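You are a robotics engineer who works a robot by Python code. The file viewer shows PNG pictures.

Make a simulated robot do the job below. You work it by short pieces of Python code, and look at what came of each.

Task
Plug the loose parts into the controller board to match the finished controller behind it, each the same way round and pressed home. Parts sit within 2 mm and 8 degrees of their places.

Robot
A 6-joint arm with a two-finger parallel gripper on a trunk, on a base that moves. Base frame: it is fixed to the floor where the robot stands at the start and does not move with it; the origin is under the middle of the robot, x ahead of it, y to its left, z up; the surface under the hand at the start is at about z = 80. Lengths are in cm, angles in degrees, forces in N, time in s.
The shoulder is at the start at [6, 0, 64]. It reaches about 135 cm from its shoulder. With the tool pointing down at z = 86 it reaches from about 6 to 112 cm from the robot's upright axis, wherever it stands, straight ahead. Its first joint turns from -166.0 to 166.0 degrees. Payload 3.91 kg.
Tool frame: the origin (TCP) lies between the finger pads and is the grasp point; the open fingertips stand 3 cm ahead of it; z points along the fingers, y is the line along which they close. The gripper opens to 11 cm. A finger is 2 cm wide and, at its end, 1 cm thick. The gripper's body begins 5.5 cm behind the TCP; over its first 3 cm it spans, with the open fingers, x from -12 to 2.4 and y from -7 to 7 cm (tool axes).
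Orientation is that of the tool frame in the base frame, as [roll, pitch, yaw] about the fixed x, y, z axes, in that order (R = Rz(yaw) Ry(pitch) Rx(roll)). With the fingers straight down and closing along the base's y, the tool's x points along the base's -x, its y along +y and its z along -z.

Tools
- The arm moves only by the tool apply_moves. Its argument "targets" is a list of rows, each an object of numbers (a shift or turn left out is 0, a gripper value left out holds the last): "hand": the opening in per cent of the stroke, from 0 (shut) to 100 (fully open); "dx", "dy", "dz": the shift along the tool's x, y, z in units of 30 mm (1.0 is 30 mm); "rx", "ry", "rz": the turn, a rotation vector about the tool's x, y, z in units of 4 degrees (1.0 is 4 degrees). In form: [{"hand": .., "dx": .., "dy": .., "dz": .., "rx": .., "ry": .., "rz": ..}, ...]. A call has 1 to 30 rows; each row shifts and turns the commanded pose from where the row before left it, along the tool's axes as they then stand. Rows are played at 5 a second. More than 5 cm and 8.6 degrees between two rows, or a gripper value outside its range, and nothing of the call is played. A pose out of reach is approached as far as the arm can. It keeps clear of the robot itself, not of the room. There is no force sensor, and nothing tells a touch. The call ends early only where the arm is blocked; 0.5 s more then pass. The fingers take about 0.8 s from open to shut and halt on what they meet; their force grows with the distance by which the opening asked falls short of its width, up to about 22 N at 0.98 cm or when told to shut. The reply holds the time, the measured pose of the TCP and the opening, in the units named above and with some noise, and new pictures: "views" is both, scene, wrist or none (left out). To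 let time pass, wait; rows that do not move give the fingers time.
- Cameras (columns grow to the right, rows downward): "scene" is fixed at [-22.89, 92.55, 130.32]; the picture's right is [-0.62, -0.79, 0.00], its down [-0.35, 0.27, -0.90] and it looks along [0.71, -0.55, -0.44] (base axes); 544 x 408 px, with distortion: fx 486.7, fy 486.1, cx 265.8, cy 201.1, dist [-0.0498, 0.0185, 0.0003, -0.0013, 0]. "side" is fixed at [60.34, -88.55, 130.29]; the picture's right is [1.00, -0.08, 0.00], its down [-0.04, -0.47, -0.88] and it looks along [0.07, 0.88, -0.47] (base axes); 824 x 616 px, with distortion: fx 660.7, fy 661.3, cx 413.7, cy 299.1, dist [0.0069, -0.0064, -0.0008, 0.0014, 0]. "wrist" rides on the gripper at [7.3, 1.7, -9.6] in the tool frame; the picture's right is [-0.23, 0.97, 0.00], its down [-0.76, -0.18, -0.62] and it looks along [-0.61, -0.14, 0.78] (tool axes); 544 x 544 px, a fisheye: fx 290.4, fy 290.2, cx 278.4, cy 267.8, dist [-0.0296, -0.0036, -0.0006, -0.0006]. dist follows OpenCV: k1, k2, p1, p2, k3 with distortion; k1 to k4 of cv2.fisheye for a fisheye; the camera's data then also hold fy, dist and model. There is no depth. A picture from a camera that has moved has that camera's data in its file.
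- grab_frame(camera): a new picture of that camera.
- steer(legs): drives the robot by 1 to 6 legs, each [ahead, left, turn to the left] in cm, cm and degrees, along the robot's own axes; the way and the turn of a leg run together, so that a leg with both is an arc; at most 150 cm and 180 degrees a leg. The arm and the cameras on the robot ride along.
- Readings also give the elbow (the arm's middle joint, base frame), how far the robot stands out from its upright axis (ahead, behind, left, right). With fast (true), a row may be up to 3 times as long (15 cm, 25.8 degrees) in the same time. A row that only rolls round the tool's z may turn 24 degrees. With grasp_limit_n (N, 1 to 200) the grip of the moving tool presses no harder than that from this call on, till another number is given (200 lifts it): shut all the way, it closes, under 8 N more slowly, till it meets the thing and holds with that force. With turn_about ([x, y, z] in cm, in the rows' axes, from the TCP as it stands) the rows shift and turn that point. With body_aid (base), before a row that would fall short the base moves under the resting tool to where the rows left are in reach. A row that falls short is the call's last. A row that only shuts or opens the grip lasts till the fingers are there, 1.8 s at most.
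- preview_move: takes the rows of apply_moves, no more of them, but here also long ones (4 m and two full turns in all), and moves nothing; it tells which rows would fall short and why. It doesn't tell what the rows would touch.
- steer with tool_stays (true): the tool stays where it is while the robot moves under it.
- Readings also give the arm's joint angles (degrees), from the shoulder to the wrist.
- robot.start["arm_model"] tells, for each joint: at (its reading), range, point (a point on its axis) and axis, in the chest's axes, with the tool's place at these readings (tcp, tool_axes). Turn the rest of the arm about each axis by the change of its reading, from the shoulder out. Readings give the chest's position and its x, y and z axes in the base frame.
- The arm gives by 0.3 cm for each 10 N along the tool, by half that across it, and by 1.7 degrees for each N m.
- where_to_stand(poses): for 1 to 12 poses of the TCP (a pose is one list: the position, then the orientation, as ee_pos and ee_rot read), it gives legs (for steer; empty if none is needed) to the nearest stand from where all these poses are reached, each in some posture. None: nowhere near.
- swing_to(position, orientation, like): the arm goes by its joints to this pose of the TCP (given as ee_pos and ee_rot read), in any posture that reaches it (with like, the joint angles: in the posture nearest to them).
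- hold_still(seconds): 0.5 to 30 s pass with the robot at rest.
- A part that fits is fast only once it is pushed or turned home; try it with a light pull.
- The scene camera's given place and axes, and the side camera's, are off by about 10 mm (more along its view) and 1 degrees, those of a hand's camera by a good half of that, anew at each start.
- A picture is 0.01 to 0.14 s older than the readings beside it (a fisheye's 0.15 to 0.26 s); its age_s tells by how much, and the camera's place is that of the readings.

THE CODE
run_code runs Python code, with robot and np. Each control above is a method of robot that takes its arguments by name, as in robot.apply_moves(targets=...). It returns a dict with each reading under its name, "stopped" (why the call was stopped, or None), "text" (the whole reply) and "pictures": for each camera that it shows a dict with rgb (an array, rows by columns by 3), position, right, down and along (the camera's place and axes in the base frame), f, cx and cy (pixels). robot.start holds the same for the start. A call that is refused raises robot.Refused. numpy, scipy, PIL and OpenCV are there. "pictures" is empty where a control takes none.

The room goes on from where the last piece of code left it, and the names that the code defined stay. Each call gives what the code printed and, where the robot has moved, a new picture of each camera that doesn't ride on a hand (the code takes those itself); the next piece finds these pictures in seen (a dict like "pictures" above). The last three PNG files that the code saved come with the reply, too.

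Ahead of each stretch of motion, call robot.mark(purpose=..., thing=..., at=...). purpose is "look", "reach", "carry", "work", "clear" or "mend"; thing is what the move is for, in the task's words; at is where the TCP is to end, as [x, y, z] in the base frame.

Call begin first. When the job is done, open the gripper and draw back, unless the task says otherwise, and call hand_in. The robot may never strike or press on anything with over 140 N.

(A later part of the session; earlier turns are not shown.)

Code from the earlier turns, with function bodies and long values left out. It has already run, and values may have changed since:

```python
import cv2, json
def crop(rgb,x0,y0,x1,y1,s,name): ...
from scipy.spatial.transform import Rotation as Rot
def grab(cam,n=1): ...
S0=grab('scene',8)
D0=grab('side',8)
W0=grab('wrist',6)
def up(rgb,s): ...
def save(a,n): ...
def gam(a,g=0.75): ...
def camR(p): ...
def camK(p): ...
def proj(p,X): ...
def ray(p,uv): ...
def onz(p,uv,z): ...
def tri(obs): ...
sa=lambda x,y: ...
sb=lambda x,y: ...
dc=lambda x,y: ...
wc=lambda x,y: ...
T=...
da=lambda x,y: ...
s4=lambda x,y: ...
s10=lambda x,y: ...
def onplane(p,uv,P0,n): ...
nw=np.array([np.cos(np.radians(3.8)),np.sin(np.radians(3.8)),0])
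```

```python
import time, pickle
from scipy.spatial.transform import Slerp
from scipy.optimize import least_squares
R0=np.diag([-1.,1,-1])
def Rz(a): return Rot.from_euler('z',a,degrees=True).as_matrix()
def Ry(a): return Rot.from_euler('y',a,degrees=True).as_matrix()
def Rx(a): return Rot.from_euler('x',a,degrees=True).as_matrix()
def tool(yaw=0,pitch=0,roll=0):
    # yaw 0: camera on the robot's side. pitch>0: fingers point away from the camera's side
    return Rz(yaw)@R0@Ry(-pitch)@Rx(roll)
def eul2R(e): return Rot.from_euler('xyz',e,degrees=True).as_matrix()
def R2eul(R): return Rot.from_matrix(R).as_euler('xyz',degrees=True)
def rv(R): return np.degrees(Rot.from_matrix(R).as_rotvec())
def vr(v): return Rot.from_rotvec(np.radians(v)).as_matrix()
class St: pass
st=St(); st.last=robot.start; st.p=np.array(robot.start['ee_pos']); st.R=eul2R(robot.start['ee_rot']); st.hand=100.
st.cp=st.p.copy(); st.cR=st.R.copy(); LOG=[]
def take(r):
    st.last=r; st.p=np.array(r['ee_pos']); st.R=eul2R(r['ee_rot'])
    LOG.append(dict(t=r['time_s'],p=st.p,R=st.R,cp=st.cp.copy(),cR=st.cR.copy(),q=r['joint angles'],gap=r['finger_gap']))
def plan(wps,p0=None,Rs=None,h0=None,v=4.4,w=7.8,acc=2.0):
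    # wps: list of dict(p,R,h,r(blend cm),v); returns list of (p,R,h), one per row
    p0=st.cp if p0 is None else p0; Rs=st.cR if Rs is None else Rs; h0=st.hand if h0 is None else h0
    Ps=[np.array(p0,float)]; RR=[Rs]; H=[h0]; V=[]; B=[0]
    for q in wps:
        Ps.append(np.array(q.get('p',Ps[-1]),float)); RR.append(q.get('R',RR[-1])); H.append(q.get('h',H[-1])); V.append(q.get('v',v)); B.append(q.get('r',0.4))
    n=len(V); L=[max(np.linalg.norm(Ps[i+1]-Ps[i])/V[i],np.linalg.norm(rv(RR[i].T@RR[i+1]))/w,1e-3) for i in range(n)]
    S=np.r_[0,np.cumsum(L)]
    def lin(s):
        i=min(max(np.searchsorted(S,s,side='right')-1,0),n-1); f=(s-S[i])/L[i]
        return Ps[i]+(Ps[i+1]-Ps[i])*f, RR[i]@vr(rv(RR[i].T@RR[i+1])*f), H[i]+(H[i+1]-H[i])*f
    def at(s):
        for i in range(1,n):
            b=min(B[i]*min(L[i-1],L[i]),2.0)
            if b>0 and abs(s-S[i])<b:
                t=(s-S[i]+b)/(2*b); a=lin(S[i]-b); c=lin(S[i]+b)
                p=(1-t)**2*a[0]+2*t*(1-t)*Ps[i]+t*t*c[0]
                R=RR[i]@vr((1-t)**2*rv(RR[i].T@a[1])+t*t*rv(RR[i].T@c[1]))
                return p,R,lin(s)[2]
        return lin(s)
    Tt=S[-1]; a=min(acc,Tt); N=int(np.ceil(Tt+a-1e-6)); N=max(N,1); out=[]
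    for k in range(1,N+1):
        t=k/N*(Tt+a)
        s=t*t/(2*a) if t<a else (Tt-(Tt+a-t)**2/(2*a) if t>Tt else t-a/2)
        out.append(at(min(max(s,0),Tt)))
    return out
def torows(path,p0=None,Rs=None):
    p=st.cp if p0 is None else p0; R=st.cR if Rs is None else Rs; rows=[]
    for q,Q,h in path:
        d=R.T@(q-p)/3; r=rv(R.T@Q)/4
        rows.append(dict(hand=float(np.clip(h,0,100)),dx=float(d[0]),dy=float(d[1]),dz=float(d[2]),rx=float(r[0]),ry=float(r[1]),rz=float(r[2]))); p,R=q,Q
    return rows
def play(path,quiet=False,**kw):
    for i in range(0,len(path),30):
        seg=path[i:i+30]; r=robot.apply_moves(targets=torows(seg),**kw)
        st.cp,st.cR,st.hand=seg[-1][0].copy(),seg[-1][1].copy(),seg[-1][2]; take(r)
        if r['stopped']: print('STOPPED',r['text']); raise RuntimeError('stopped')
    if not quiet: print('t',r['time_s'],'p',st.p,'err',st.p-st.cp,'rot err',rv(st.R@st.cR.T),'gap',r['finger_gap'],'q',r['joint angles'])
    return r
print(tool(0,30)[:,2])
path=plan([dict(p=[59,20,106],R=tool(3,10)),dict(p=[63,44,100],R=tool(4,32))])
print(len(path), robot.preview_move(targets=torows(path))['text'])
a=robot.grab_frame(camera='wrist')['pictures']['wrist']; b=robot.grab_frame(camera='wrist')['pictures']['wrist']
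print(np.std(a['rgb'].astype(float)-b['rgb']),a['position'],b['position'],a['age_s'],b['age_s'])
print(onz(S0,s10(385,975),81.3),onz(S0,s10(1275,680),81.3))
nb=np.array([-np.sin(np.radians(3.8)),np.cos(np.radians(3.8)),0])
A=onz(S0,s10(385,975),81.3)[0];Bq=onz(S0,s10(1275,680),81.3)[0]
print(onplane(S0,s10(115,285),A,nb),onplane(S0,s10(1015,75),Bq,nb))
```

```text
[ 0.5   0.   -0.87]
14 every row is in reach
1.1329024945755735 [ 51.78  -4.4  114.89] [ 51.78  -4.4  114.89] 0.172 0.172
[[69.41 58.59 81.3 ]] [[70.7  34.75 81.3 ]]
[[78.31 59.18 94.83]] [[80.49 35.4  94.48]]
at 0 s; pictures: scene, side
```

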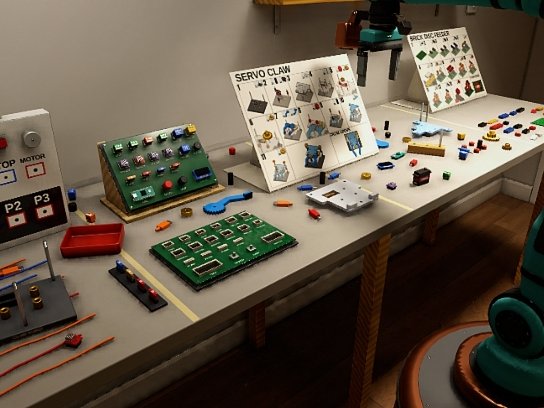

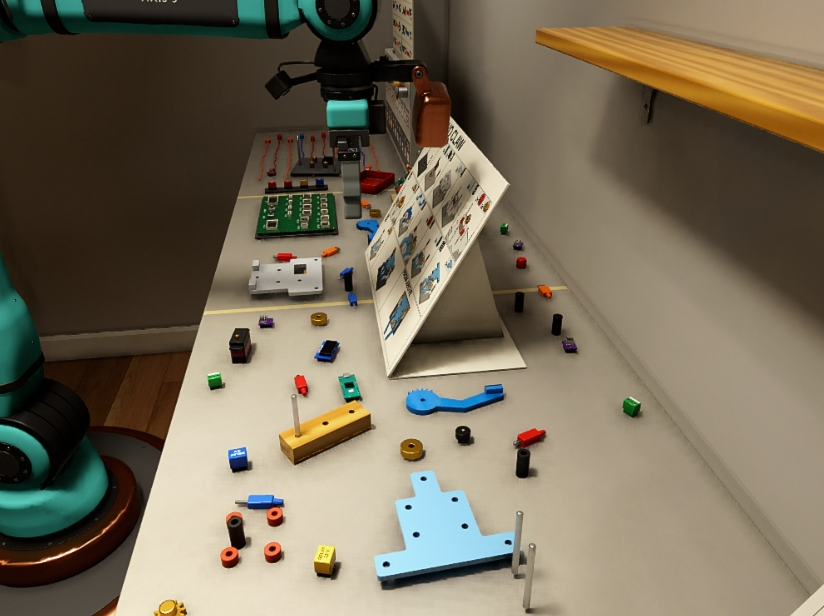

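```python
PIC=[]
def snap(tag,n=4):
    p=grab('wrist',n); p['tag']=tag; p['tp']=st.p.copy(); p['tR']=st.R.copy(); p['cp']=st.cp.copy(); p['cR']=st.cR.copy(); p['gap']=st.last['finger_gap']; p['q']=st.last['joint angles']; p['base']=st.last['robot x, y, heading']
    p['flt']=p['flt'].astype(np.float32); PIC.append(p); return p
snap('start')
robot.mark(purpose='look',thing='finished controller',at=[67.3,45,98.7])
path=plan([dict(p=[59.5,24,104.5],R=tool(2,24),r=0.5),dict(p=[67.3,45,98.7],R=tool(4,45))])
play(path)
W=snap('ref',6)
print(W['position'],W['age_s'])
save(up(W['rgb'],2.5),'a.png')
```

```text
t 4.5 p [67.24 45.04 98.7 ] err [-0.06  0.04  0.  ] rot err [-0.01  0.2  -0.2 ] gap 11.0 q [-43.4, 5.1, 0.0, 99.2, -39.3, 45.3, 60.3]
[ 55.11  46.12 100.34] 0.184
at 4 s; pictures: scene, side, a.png
```

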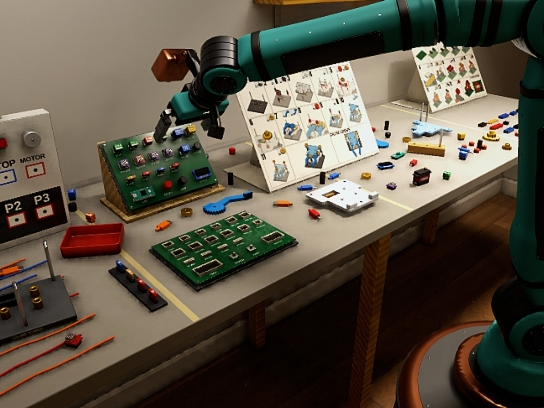

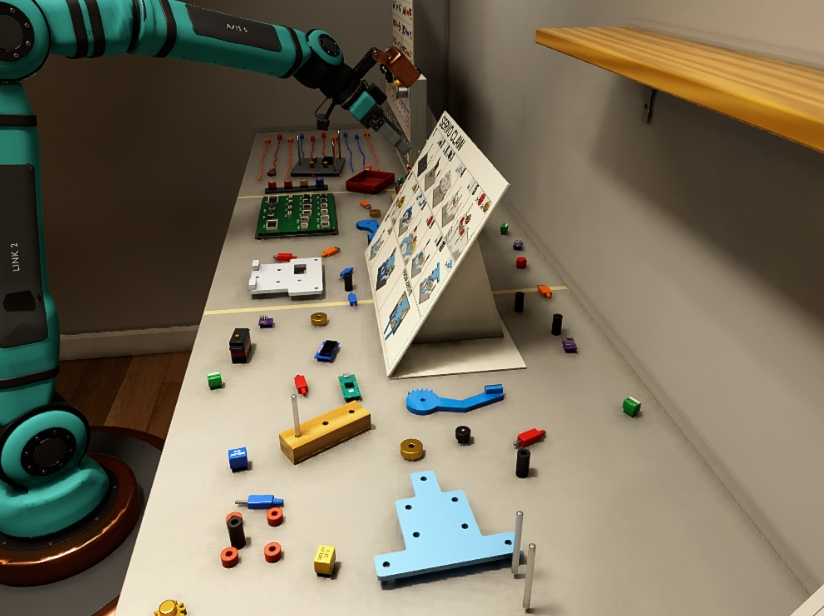

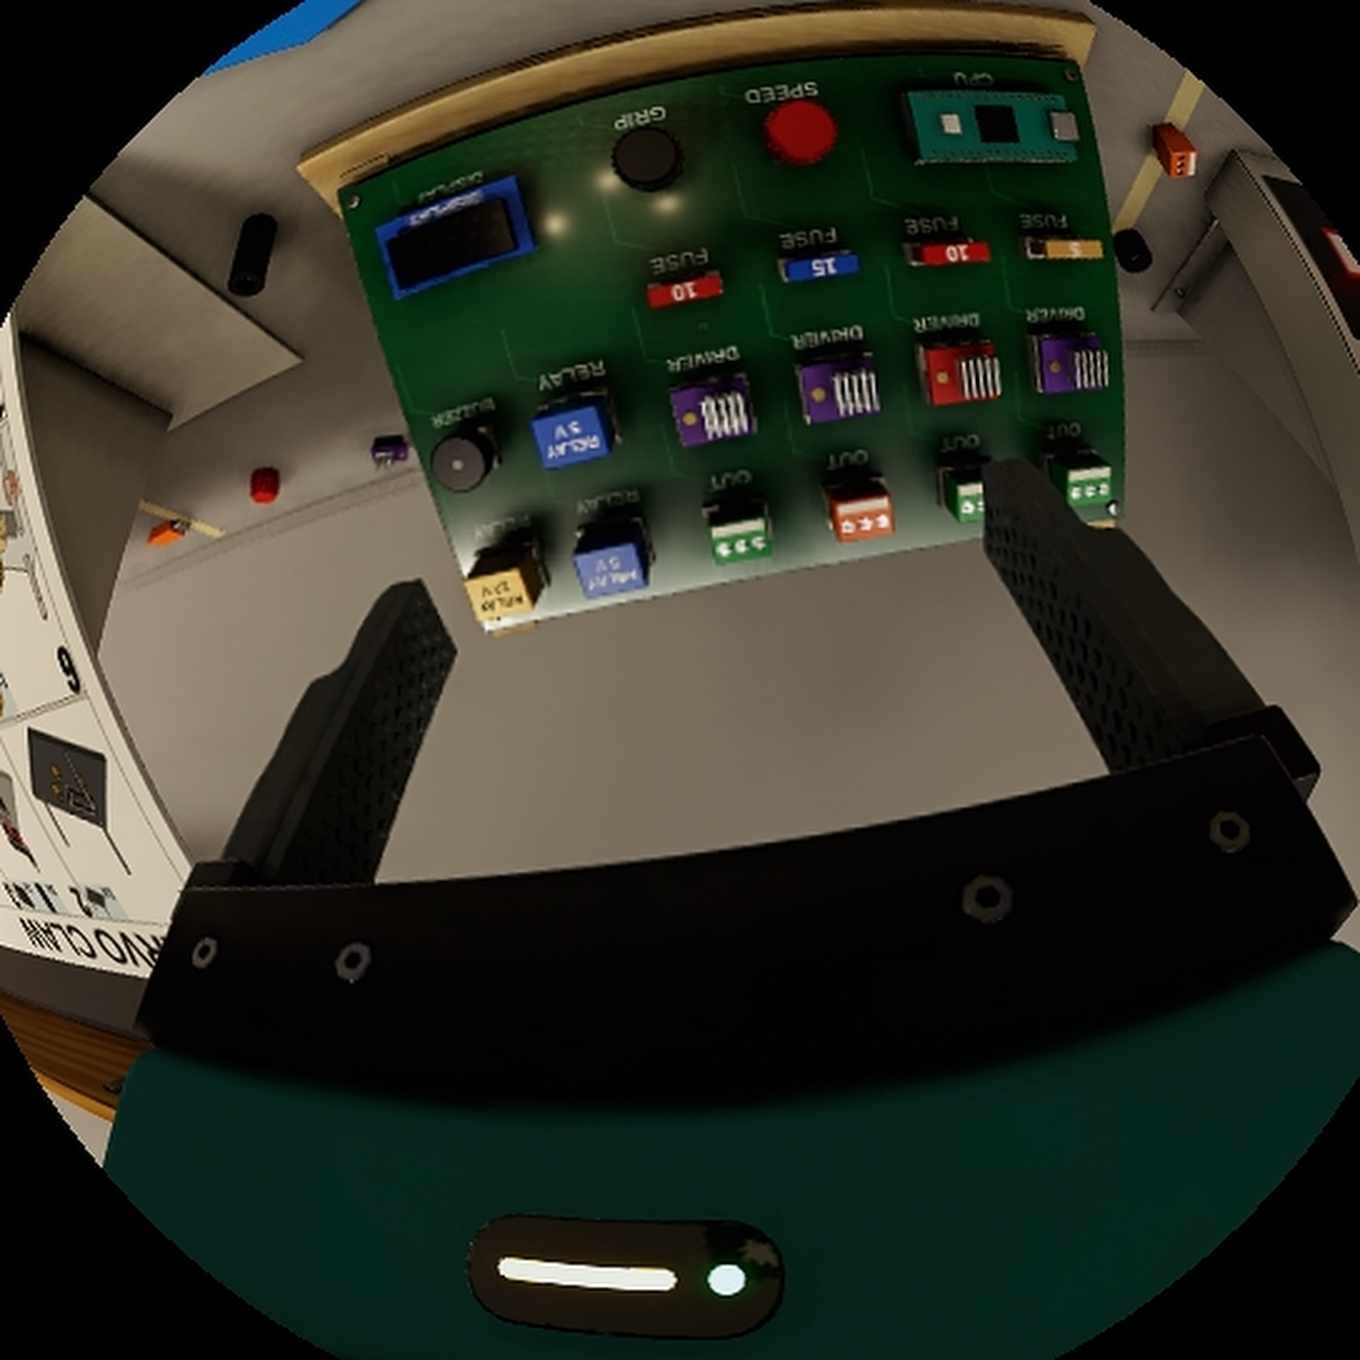

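```python
def ortho(p,C,ex,ey,wd,ht,s,src='flt',interp=cv2.INTER_CUBIC):
    # picture of the plane through C; columns along ex, rows along ey; s px per cm
    nx,ny=int(round(wd*s)),int(round(ht*s)); u=(np.arange(nx)-(nx-1)/2)/s; v=(np.arange(ny)-(ny-1)/2)/s
    U,V=np.meshgrid(u,v); X=np.array(C)+U.reshape(-1,1)*np.array(ex)+V.reshape(-1,1)*np.array(ey)
    m=proj(p,X).astype(np.float32).reshape(ny,nx,2)
    return cv2.remap(np.asarray(p[src],np.float32),m[...,0],m[...,1],interp)
def u8(a,g=0.7,k=1.0): return (255*np.clip(a*k/255.,0,1)**g).astype(np.uint8)
Wref=snap('ref2',16)
ex=Rz(3.8)@np.array([0,-1.,0]); ey=-Rz(3.8)@np.array([np.cos(np.radians(55)),0,np.sin(np.radians(55))]); nn=np.cross(ey,ex)
print(nn)
save(u8(ortho(Wref,np.array([74.7,47,88])+nn*1.2,ex,ey,28,19,55),0.6,1.2),'a.png')
D1=grab('side',4); S1=grab('scene',4)
save(gam(up(D1['rgb'][0:180,250:470],6),0.6),'b.png')
save(gam(up(S1['rgb'][10:160,130:330],7),0.6),'c.png')
```

```text
[-0.82 -0.05  0.57]
at 4 s; pictures: a.png, b.png, c.png
```

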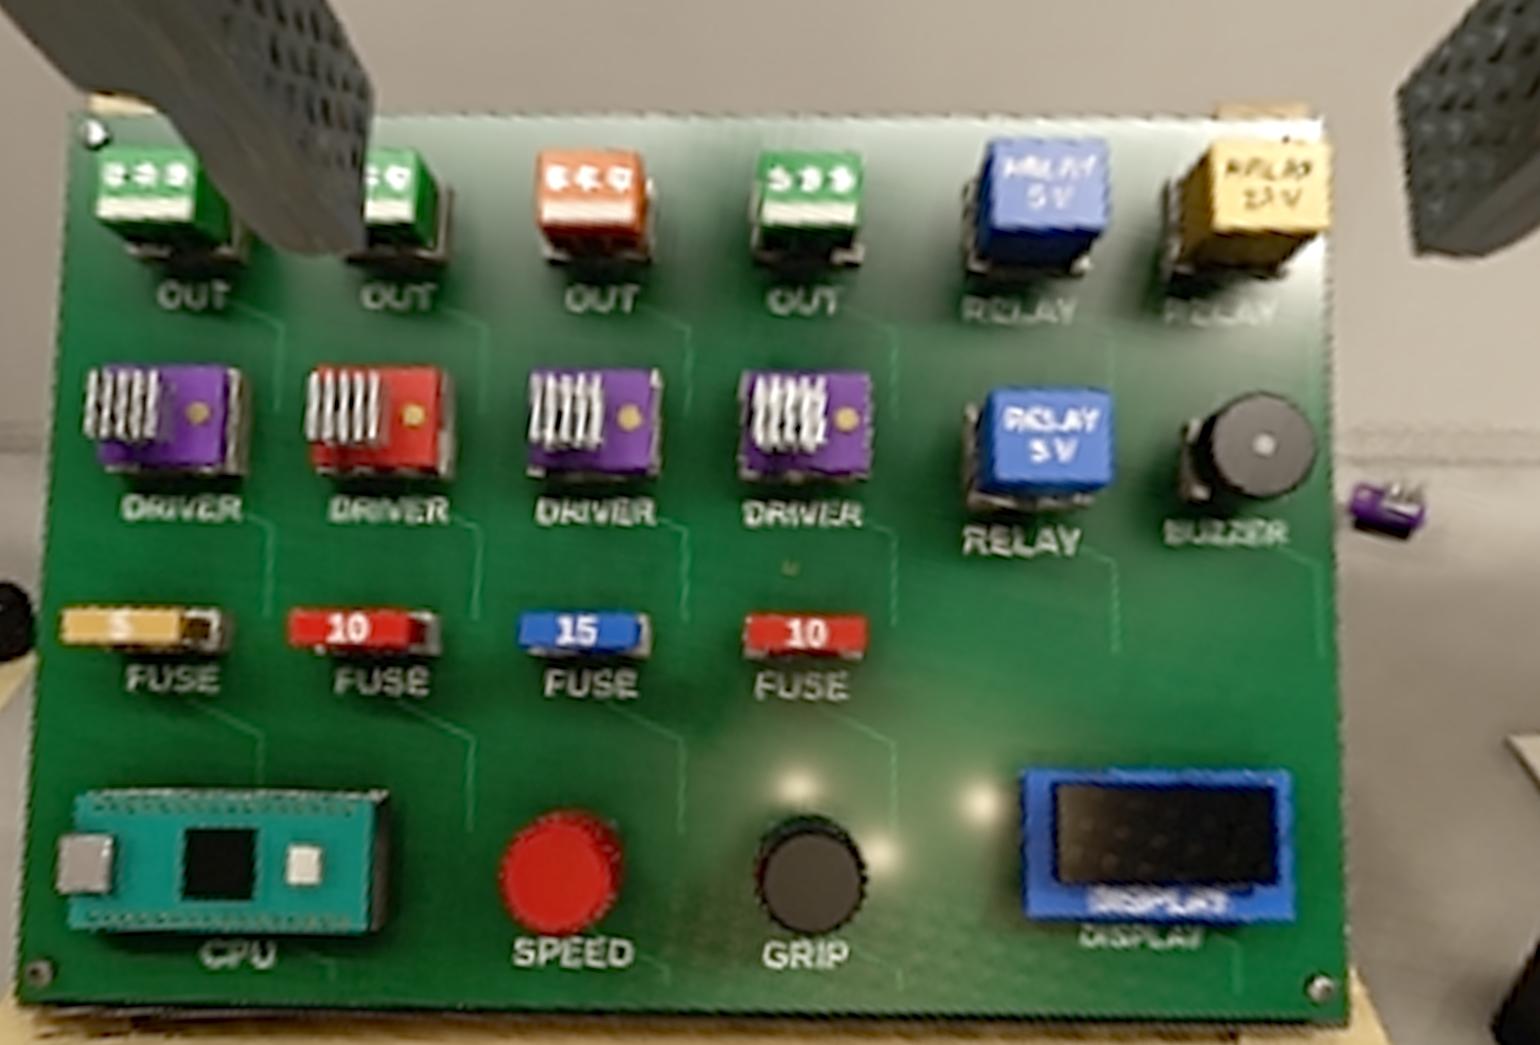

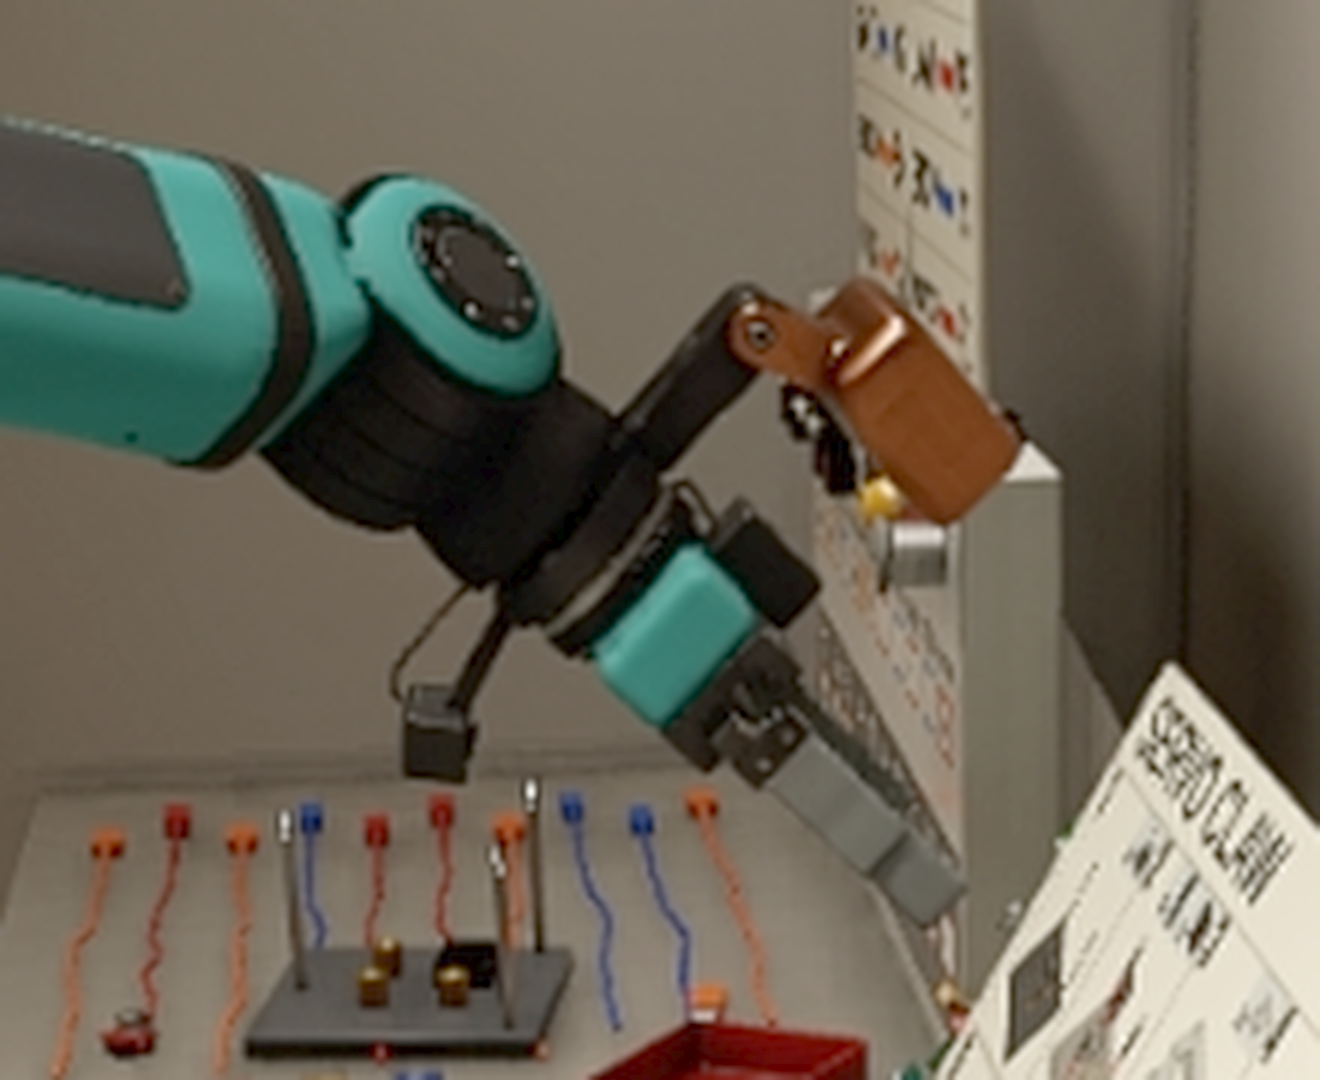

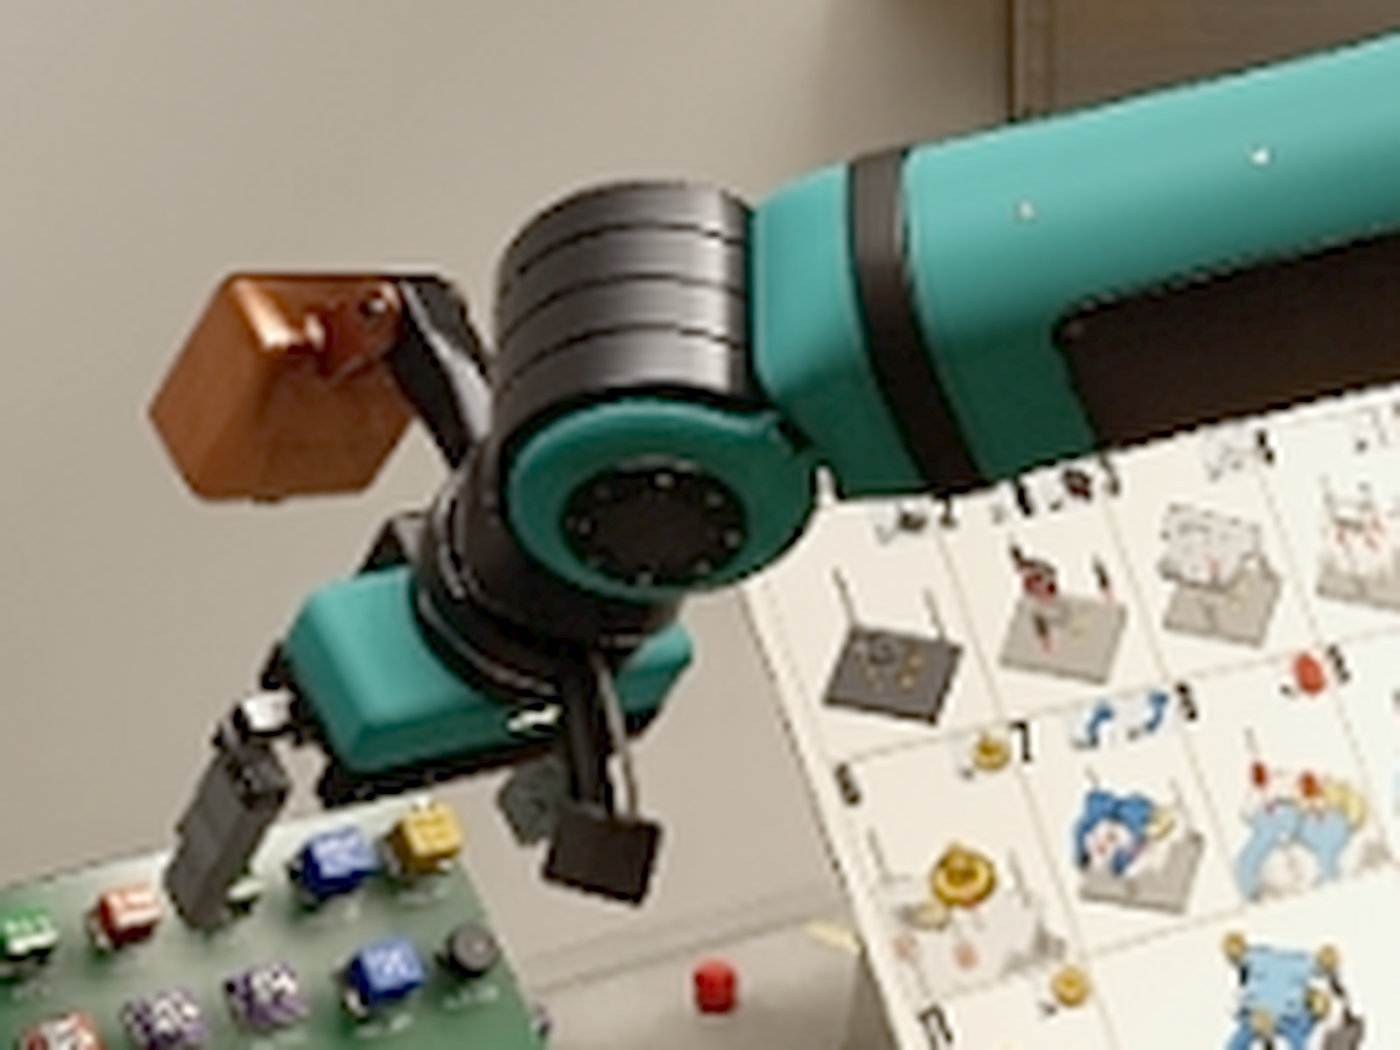

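```python
robot.mark(purpose='reach',thing='fuse',at=[50.6,68,84])
play(plan([dict(p=[51,48,95],R=tool(4,0))]))
W=snap('board1',12)
save(u8(up(W['flt'],2.5),0.8),'a.png')
EX=np.array([0,-1.,0]); EY=np.array([-1.,0,0])
save(u8(ortho(W,[46,52,81],EX,EY,40,24,38),0.7),'b.png')
```

```text
t 6.6 p [51.08 48.1  95.09] err [0.08 0.1  0.09] rot err [-0.11  0.09  0.  ] gap 11.0 q [-46.9, 6.2, 0.0, 95.4, 0.0, 78.3, 43.0]
at 7 s; pictures: scene, side, a.png, b.png
```

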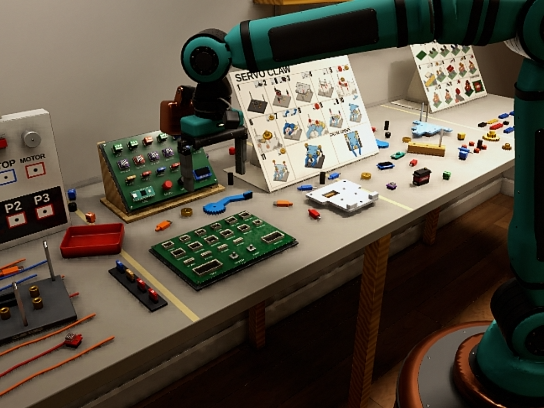

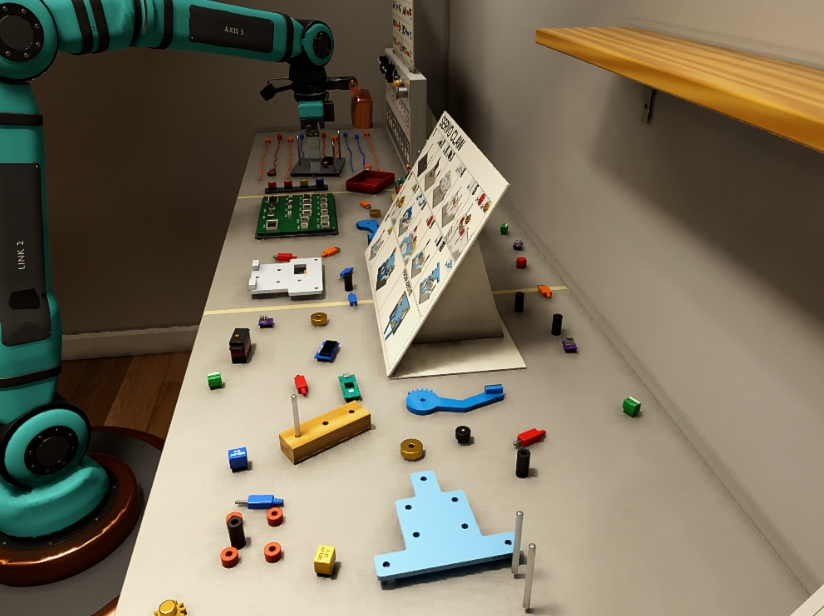

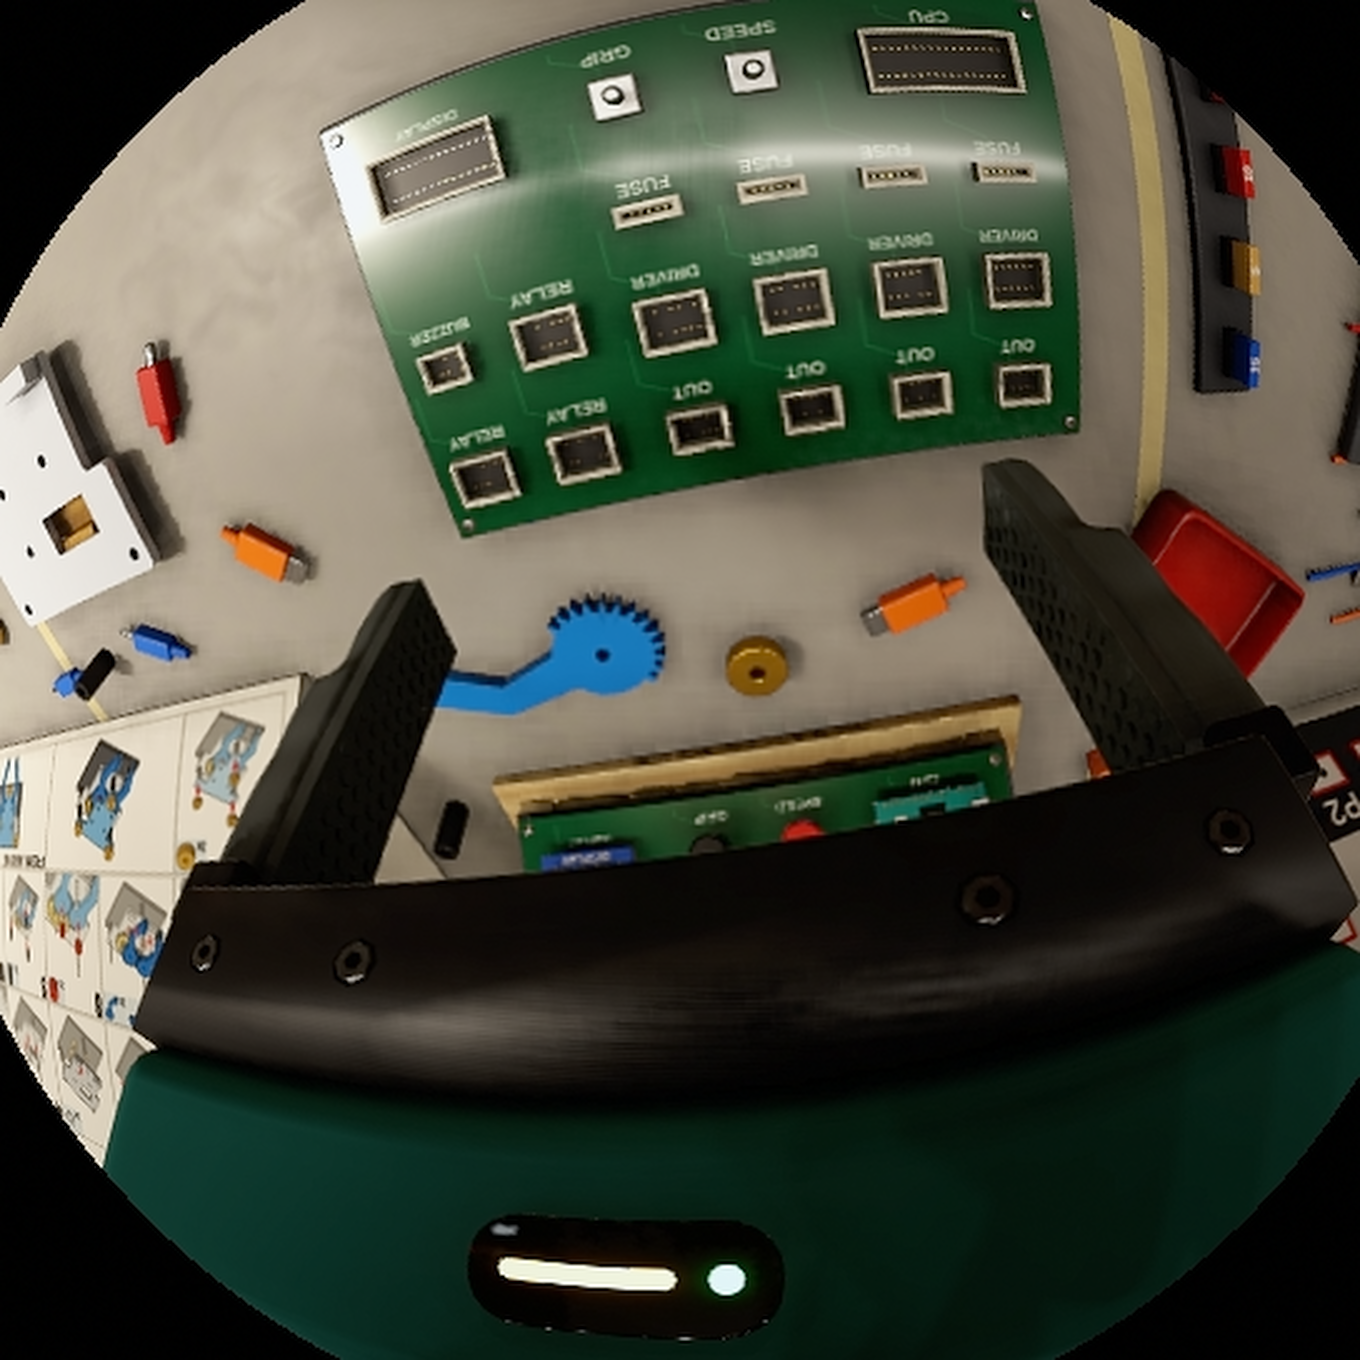

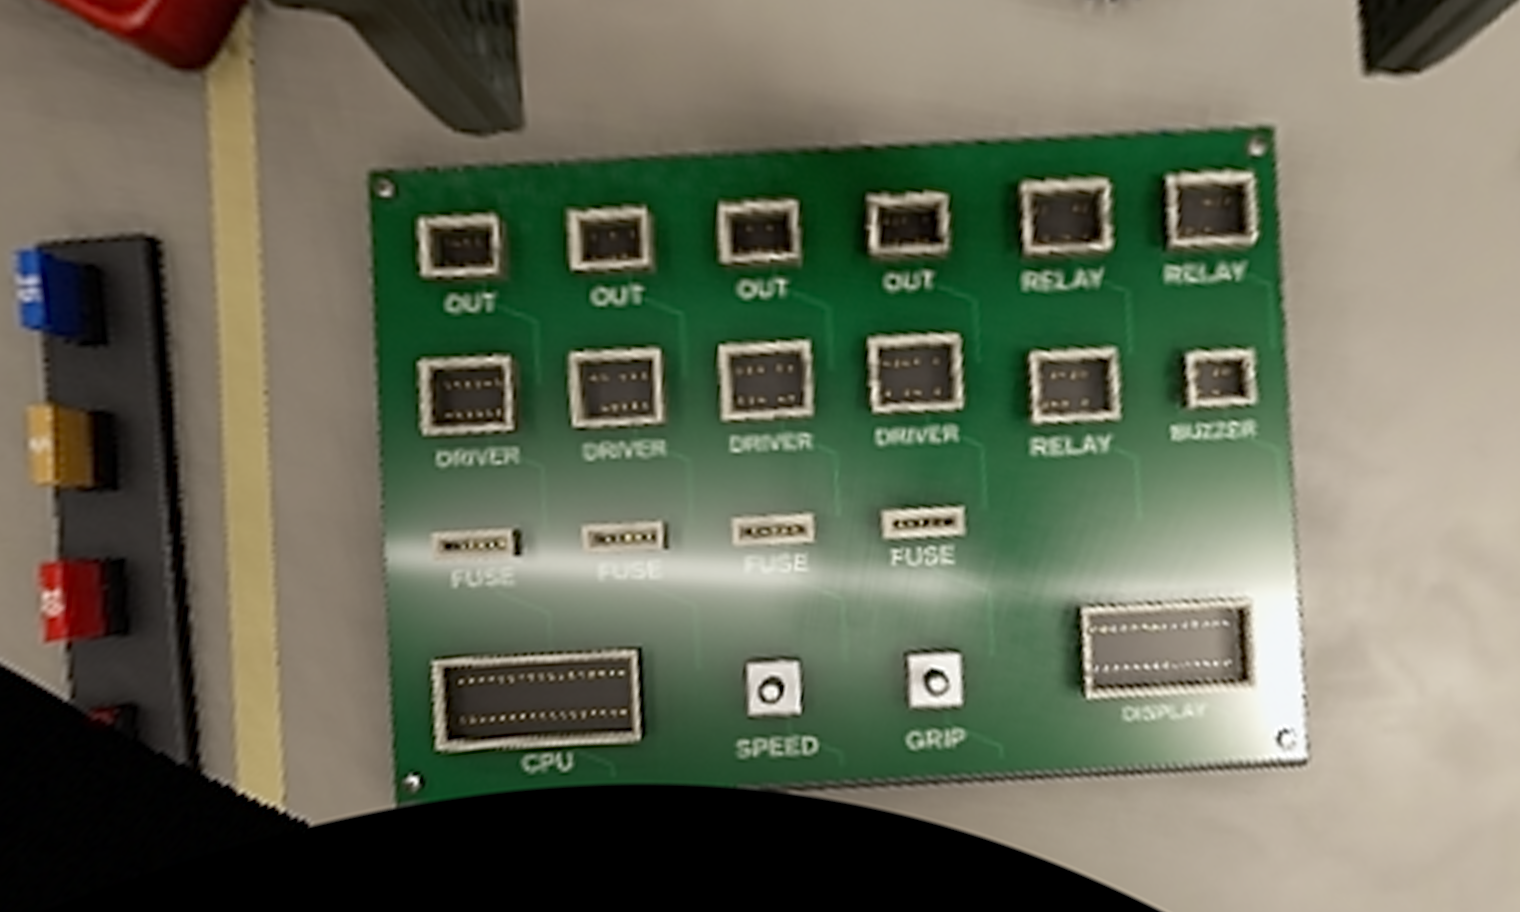

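```python
play(plan([dict(p=[50.8,59,91],R=tool(4,0),h=60)]))
W=snap('board2',12)
print(tri([(PIC[-2],(np.array([1254,366])+.5)/2.5-.5),(S0,sb(475,692))]))
play(plan([dict(p=[50.4,68,87.5],R=tool(4,0),h=25)]))
W=snap('fuse_pre',12)
save(u8(up(PIC[-2]['flt'],2.5),0.7),'a.png')
save(u8(up(W['flt'],2.5),0.7),'b.png')
```

```text
t 8.1 p [51.05 59.27 91.11] err [0.25 0.27 0.11] rot err [0.1  0.01 0.  ] gap 6.63 q [-52.8, 14.9, 0.0, 88.6, -0.1, 76.3, 48.9]
(array([49.7 , 69.09, 82.96]), [array([-2.1, -2.4]), array([-1.4, -1. ])])
t 9.6 p [50.67 68.05 87.6 ] err [0.27 0.05 0.1 ] rot err [-0.31  0.08 -0.1 ] gap 2.73 q [-56.8, 22.3, 0.0, 81.5, -0.2, 76.3, 52.9]
at 10 s; pictures: scene, side, a.png, b.png
```

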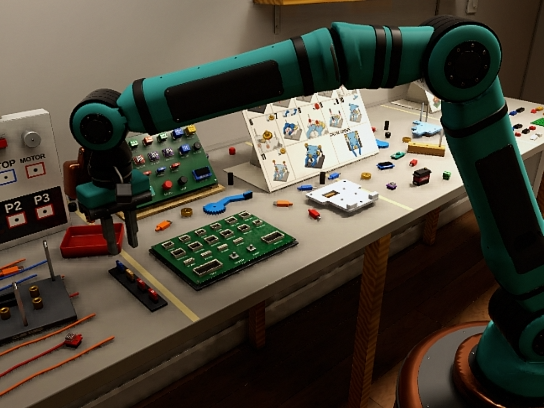

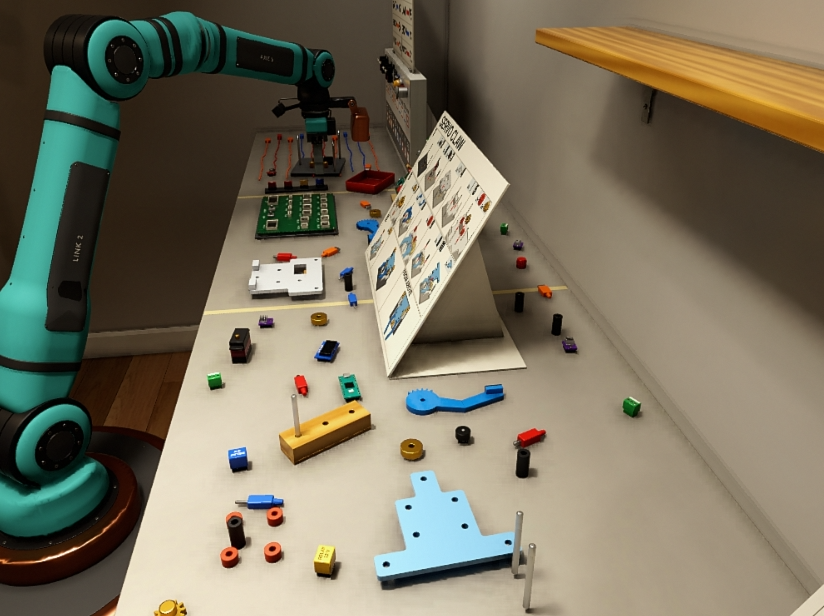

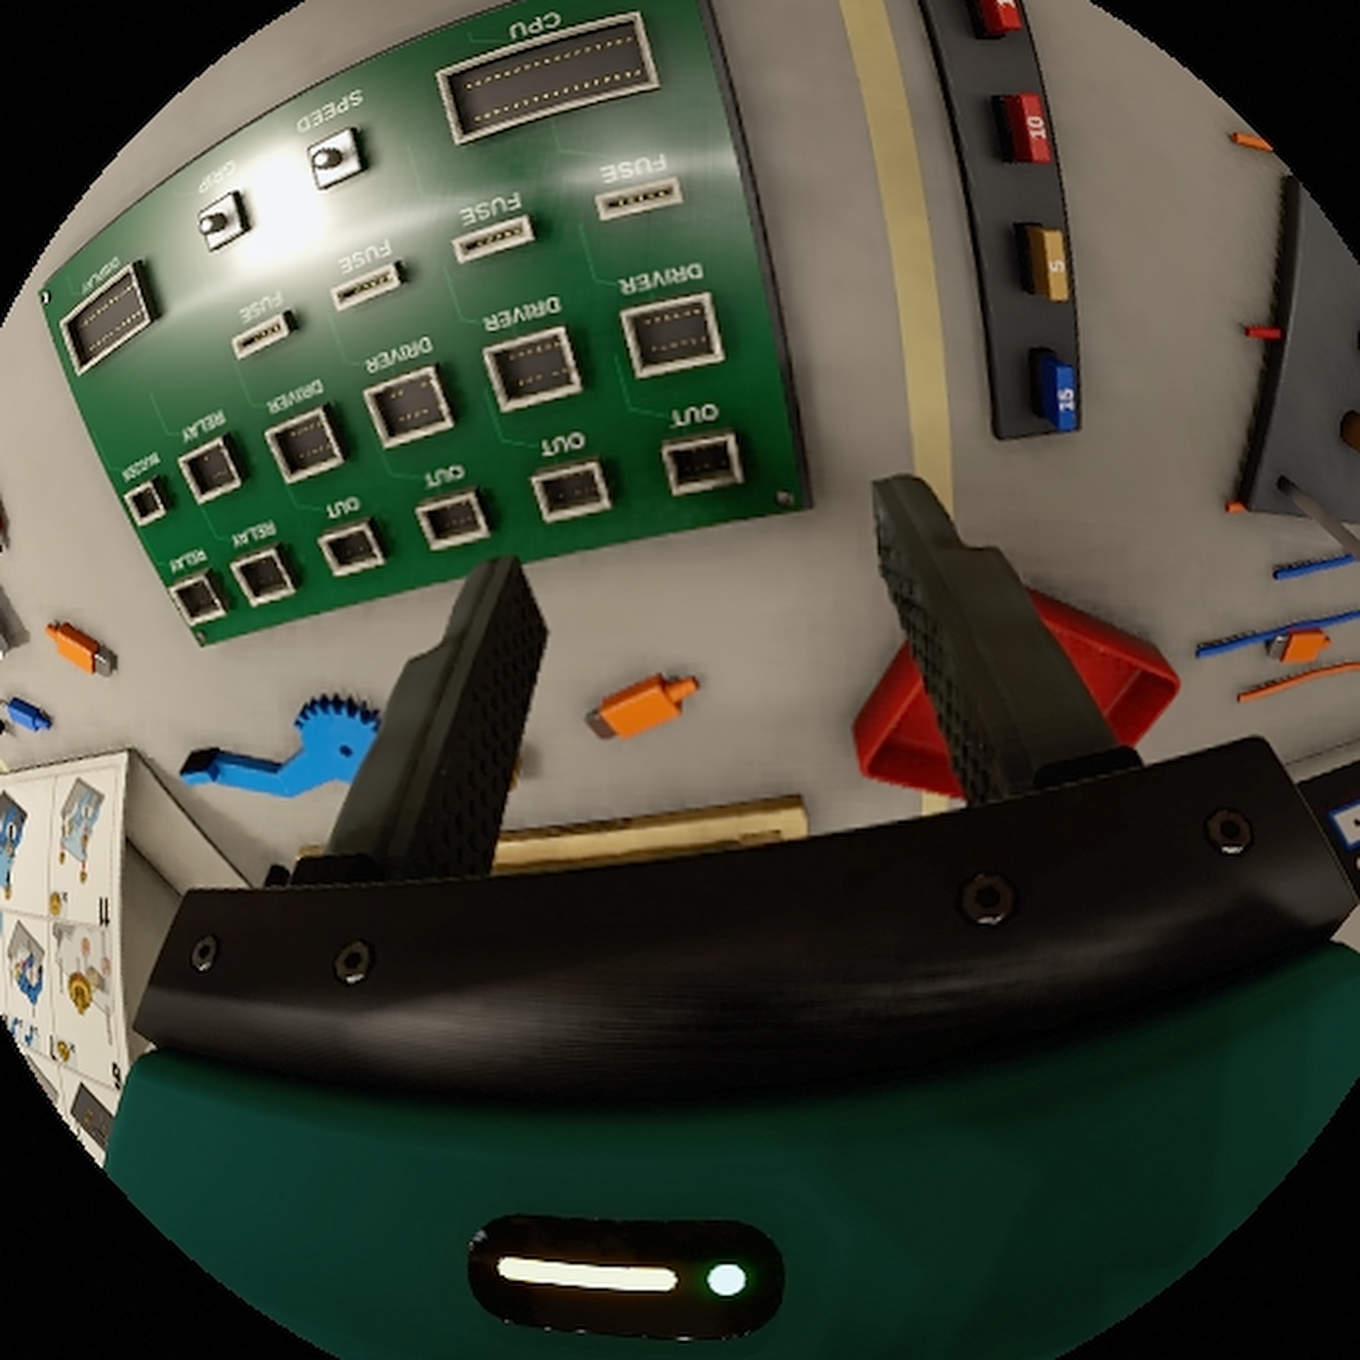

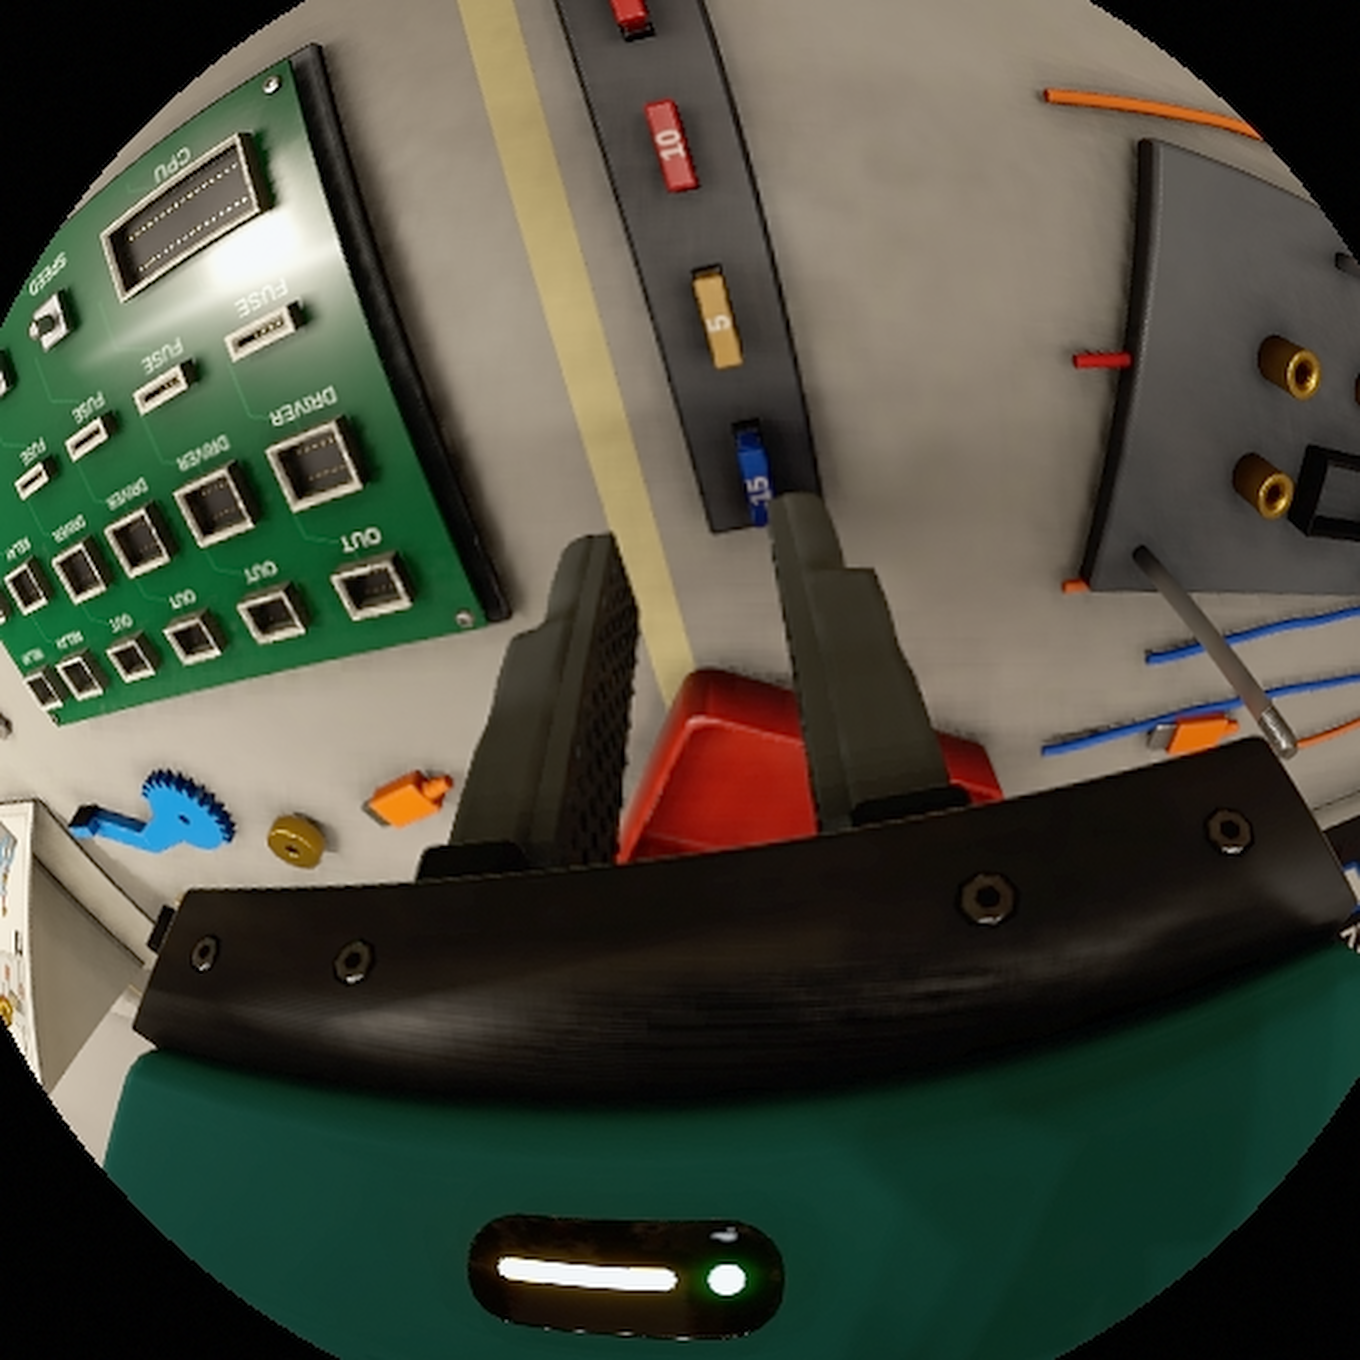

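```python
from scipy.ndimage import gaussian_filter
def orthon(M):
    U,_,Vt=np.linalg.svd(M); return U@Vt
for p in PIC: print(p['tag'],p['tR'].T@(p['position']-p['tp']),np.round(rv(p['tR'].T@orthon(camR(p))),2))
p=PIC[0]; Rn=p['tR'].T@orthon(camR(p)); tn=p['tR'].T@(p['position']-p['tp'])
print(np.round(Rn,4),tn)
x=robot.grab_frame(camera='wrist'); print(x['pictures']['wrist']['position'],PIC[-1]['position'],np.abs(x['pictures']['wrist']['rgb']-PIC[-1]['flt']).mean(), np.abs(x['pictures']['wrist']['rgb']-PIC[-1]['flt']).max())
def toolpic(p):
    q=dict(p); q['position']=tn.copy(); q['right'],q['down'],q['along']=Rn.T; return q
def overlay(p,segs,box,s,name=None,g=0.6,k=1.0,pts=()):
    x0,y0,x1,y1=[int(v) for v in box]; x0=max(x0,0); y0=max(y0,0)
    im=np.ascontiguousarray(u8(cv2.resize(np.asarray(p['flt'],np.float32)[y0:y1,x0:x1],None,fx=s,fy=s,interpolation=cv2.INTER_CUBIC),g,k))
    for sg in segs:
        a,b=sg[0],sg[1]; col=sg[2] if len(sg)>2 else (255,0,255)
        uv=proj(p,np.linspace(a,b,8)); q=((uv-[x0,y0]+.5)*s-.5)
        cv2.polylines(im,[np.round(q*16).astype(np.int32)],False,col,1,cv2.LINE_AA,4)
    for P_ in pts:
        q=((proj(p,P_)[0]-[x0,y0]+.5)*s-.5); cv2.circle(im,(int(q[0]),int(q[1])),3,(255,255,0),-1)
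    if name: save(im,name)
    return im
def boxsegs(c,h,R=np.eye(3),t=np.zeros(3),col=(255,0,255)):
    out=[]; c=np.array(c,float); h=np.array(h,float)
    for ax in range(3):
        for s1 in(-1,1):
            for s2 in(-1,1):
                d=np.zeros(3); d[(ax+1)%3]=s1; d[(ax+2)%3]=s2; a=d.copy(); b=d.copy(); a[ax]=-1; b[ax]=1
                out.append((R@(c+a*h)+t,R@(c+b*h)+t,col))
    return out
ims=[]
for p in (PIC[3],PIC[4],PIC[5]):
    g=p['gap']; sg=boxsegs([0,g/2+.5,1.5],[1,.5,1.5])+boxsegs([0,-g/2-.5,1.5],[1,.5,1.5])
    ims.append(overlay(toolpic(p),sg,(110,170,480,290),4,g=0.45))
save(np.vstack(ims),'a.png')
```

```text
start [ 7.16  1.74 -9.53] [-27.25 -34.49  98.89]
ref [ 7.38  1.88 -9.64] [-27.43 -34.54  98.76]
ref2 [ 7.38  1.88 -9.64] [-27.43 -34.54  98.76]
board1 [ 7.19  1.74 -9.68] [-27.51 -34.51  98.83]
board2 [ 7.14  1.78 -9.35] [-27.47 -34.7   98.75]
fuse_pre [ 7.13  1.75 -9.56] [-27.37 -34.56  98.76]
[[-0.23 -0.76 -0.6 ]
 [ 0.97 -0.18 -0.14]
 [ 0.   -0.62  0.78]] [ 7.16  1.74 -9.53]
[43.45 69.36 97.16] [43.45 69.36 97.16] 0.67046875 4.9166718
at 10 s; pictures: a.png
```

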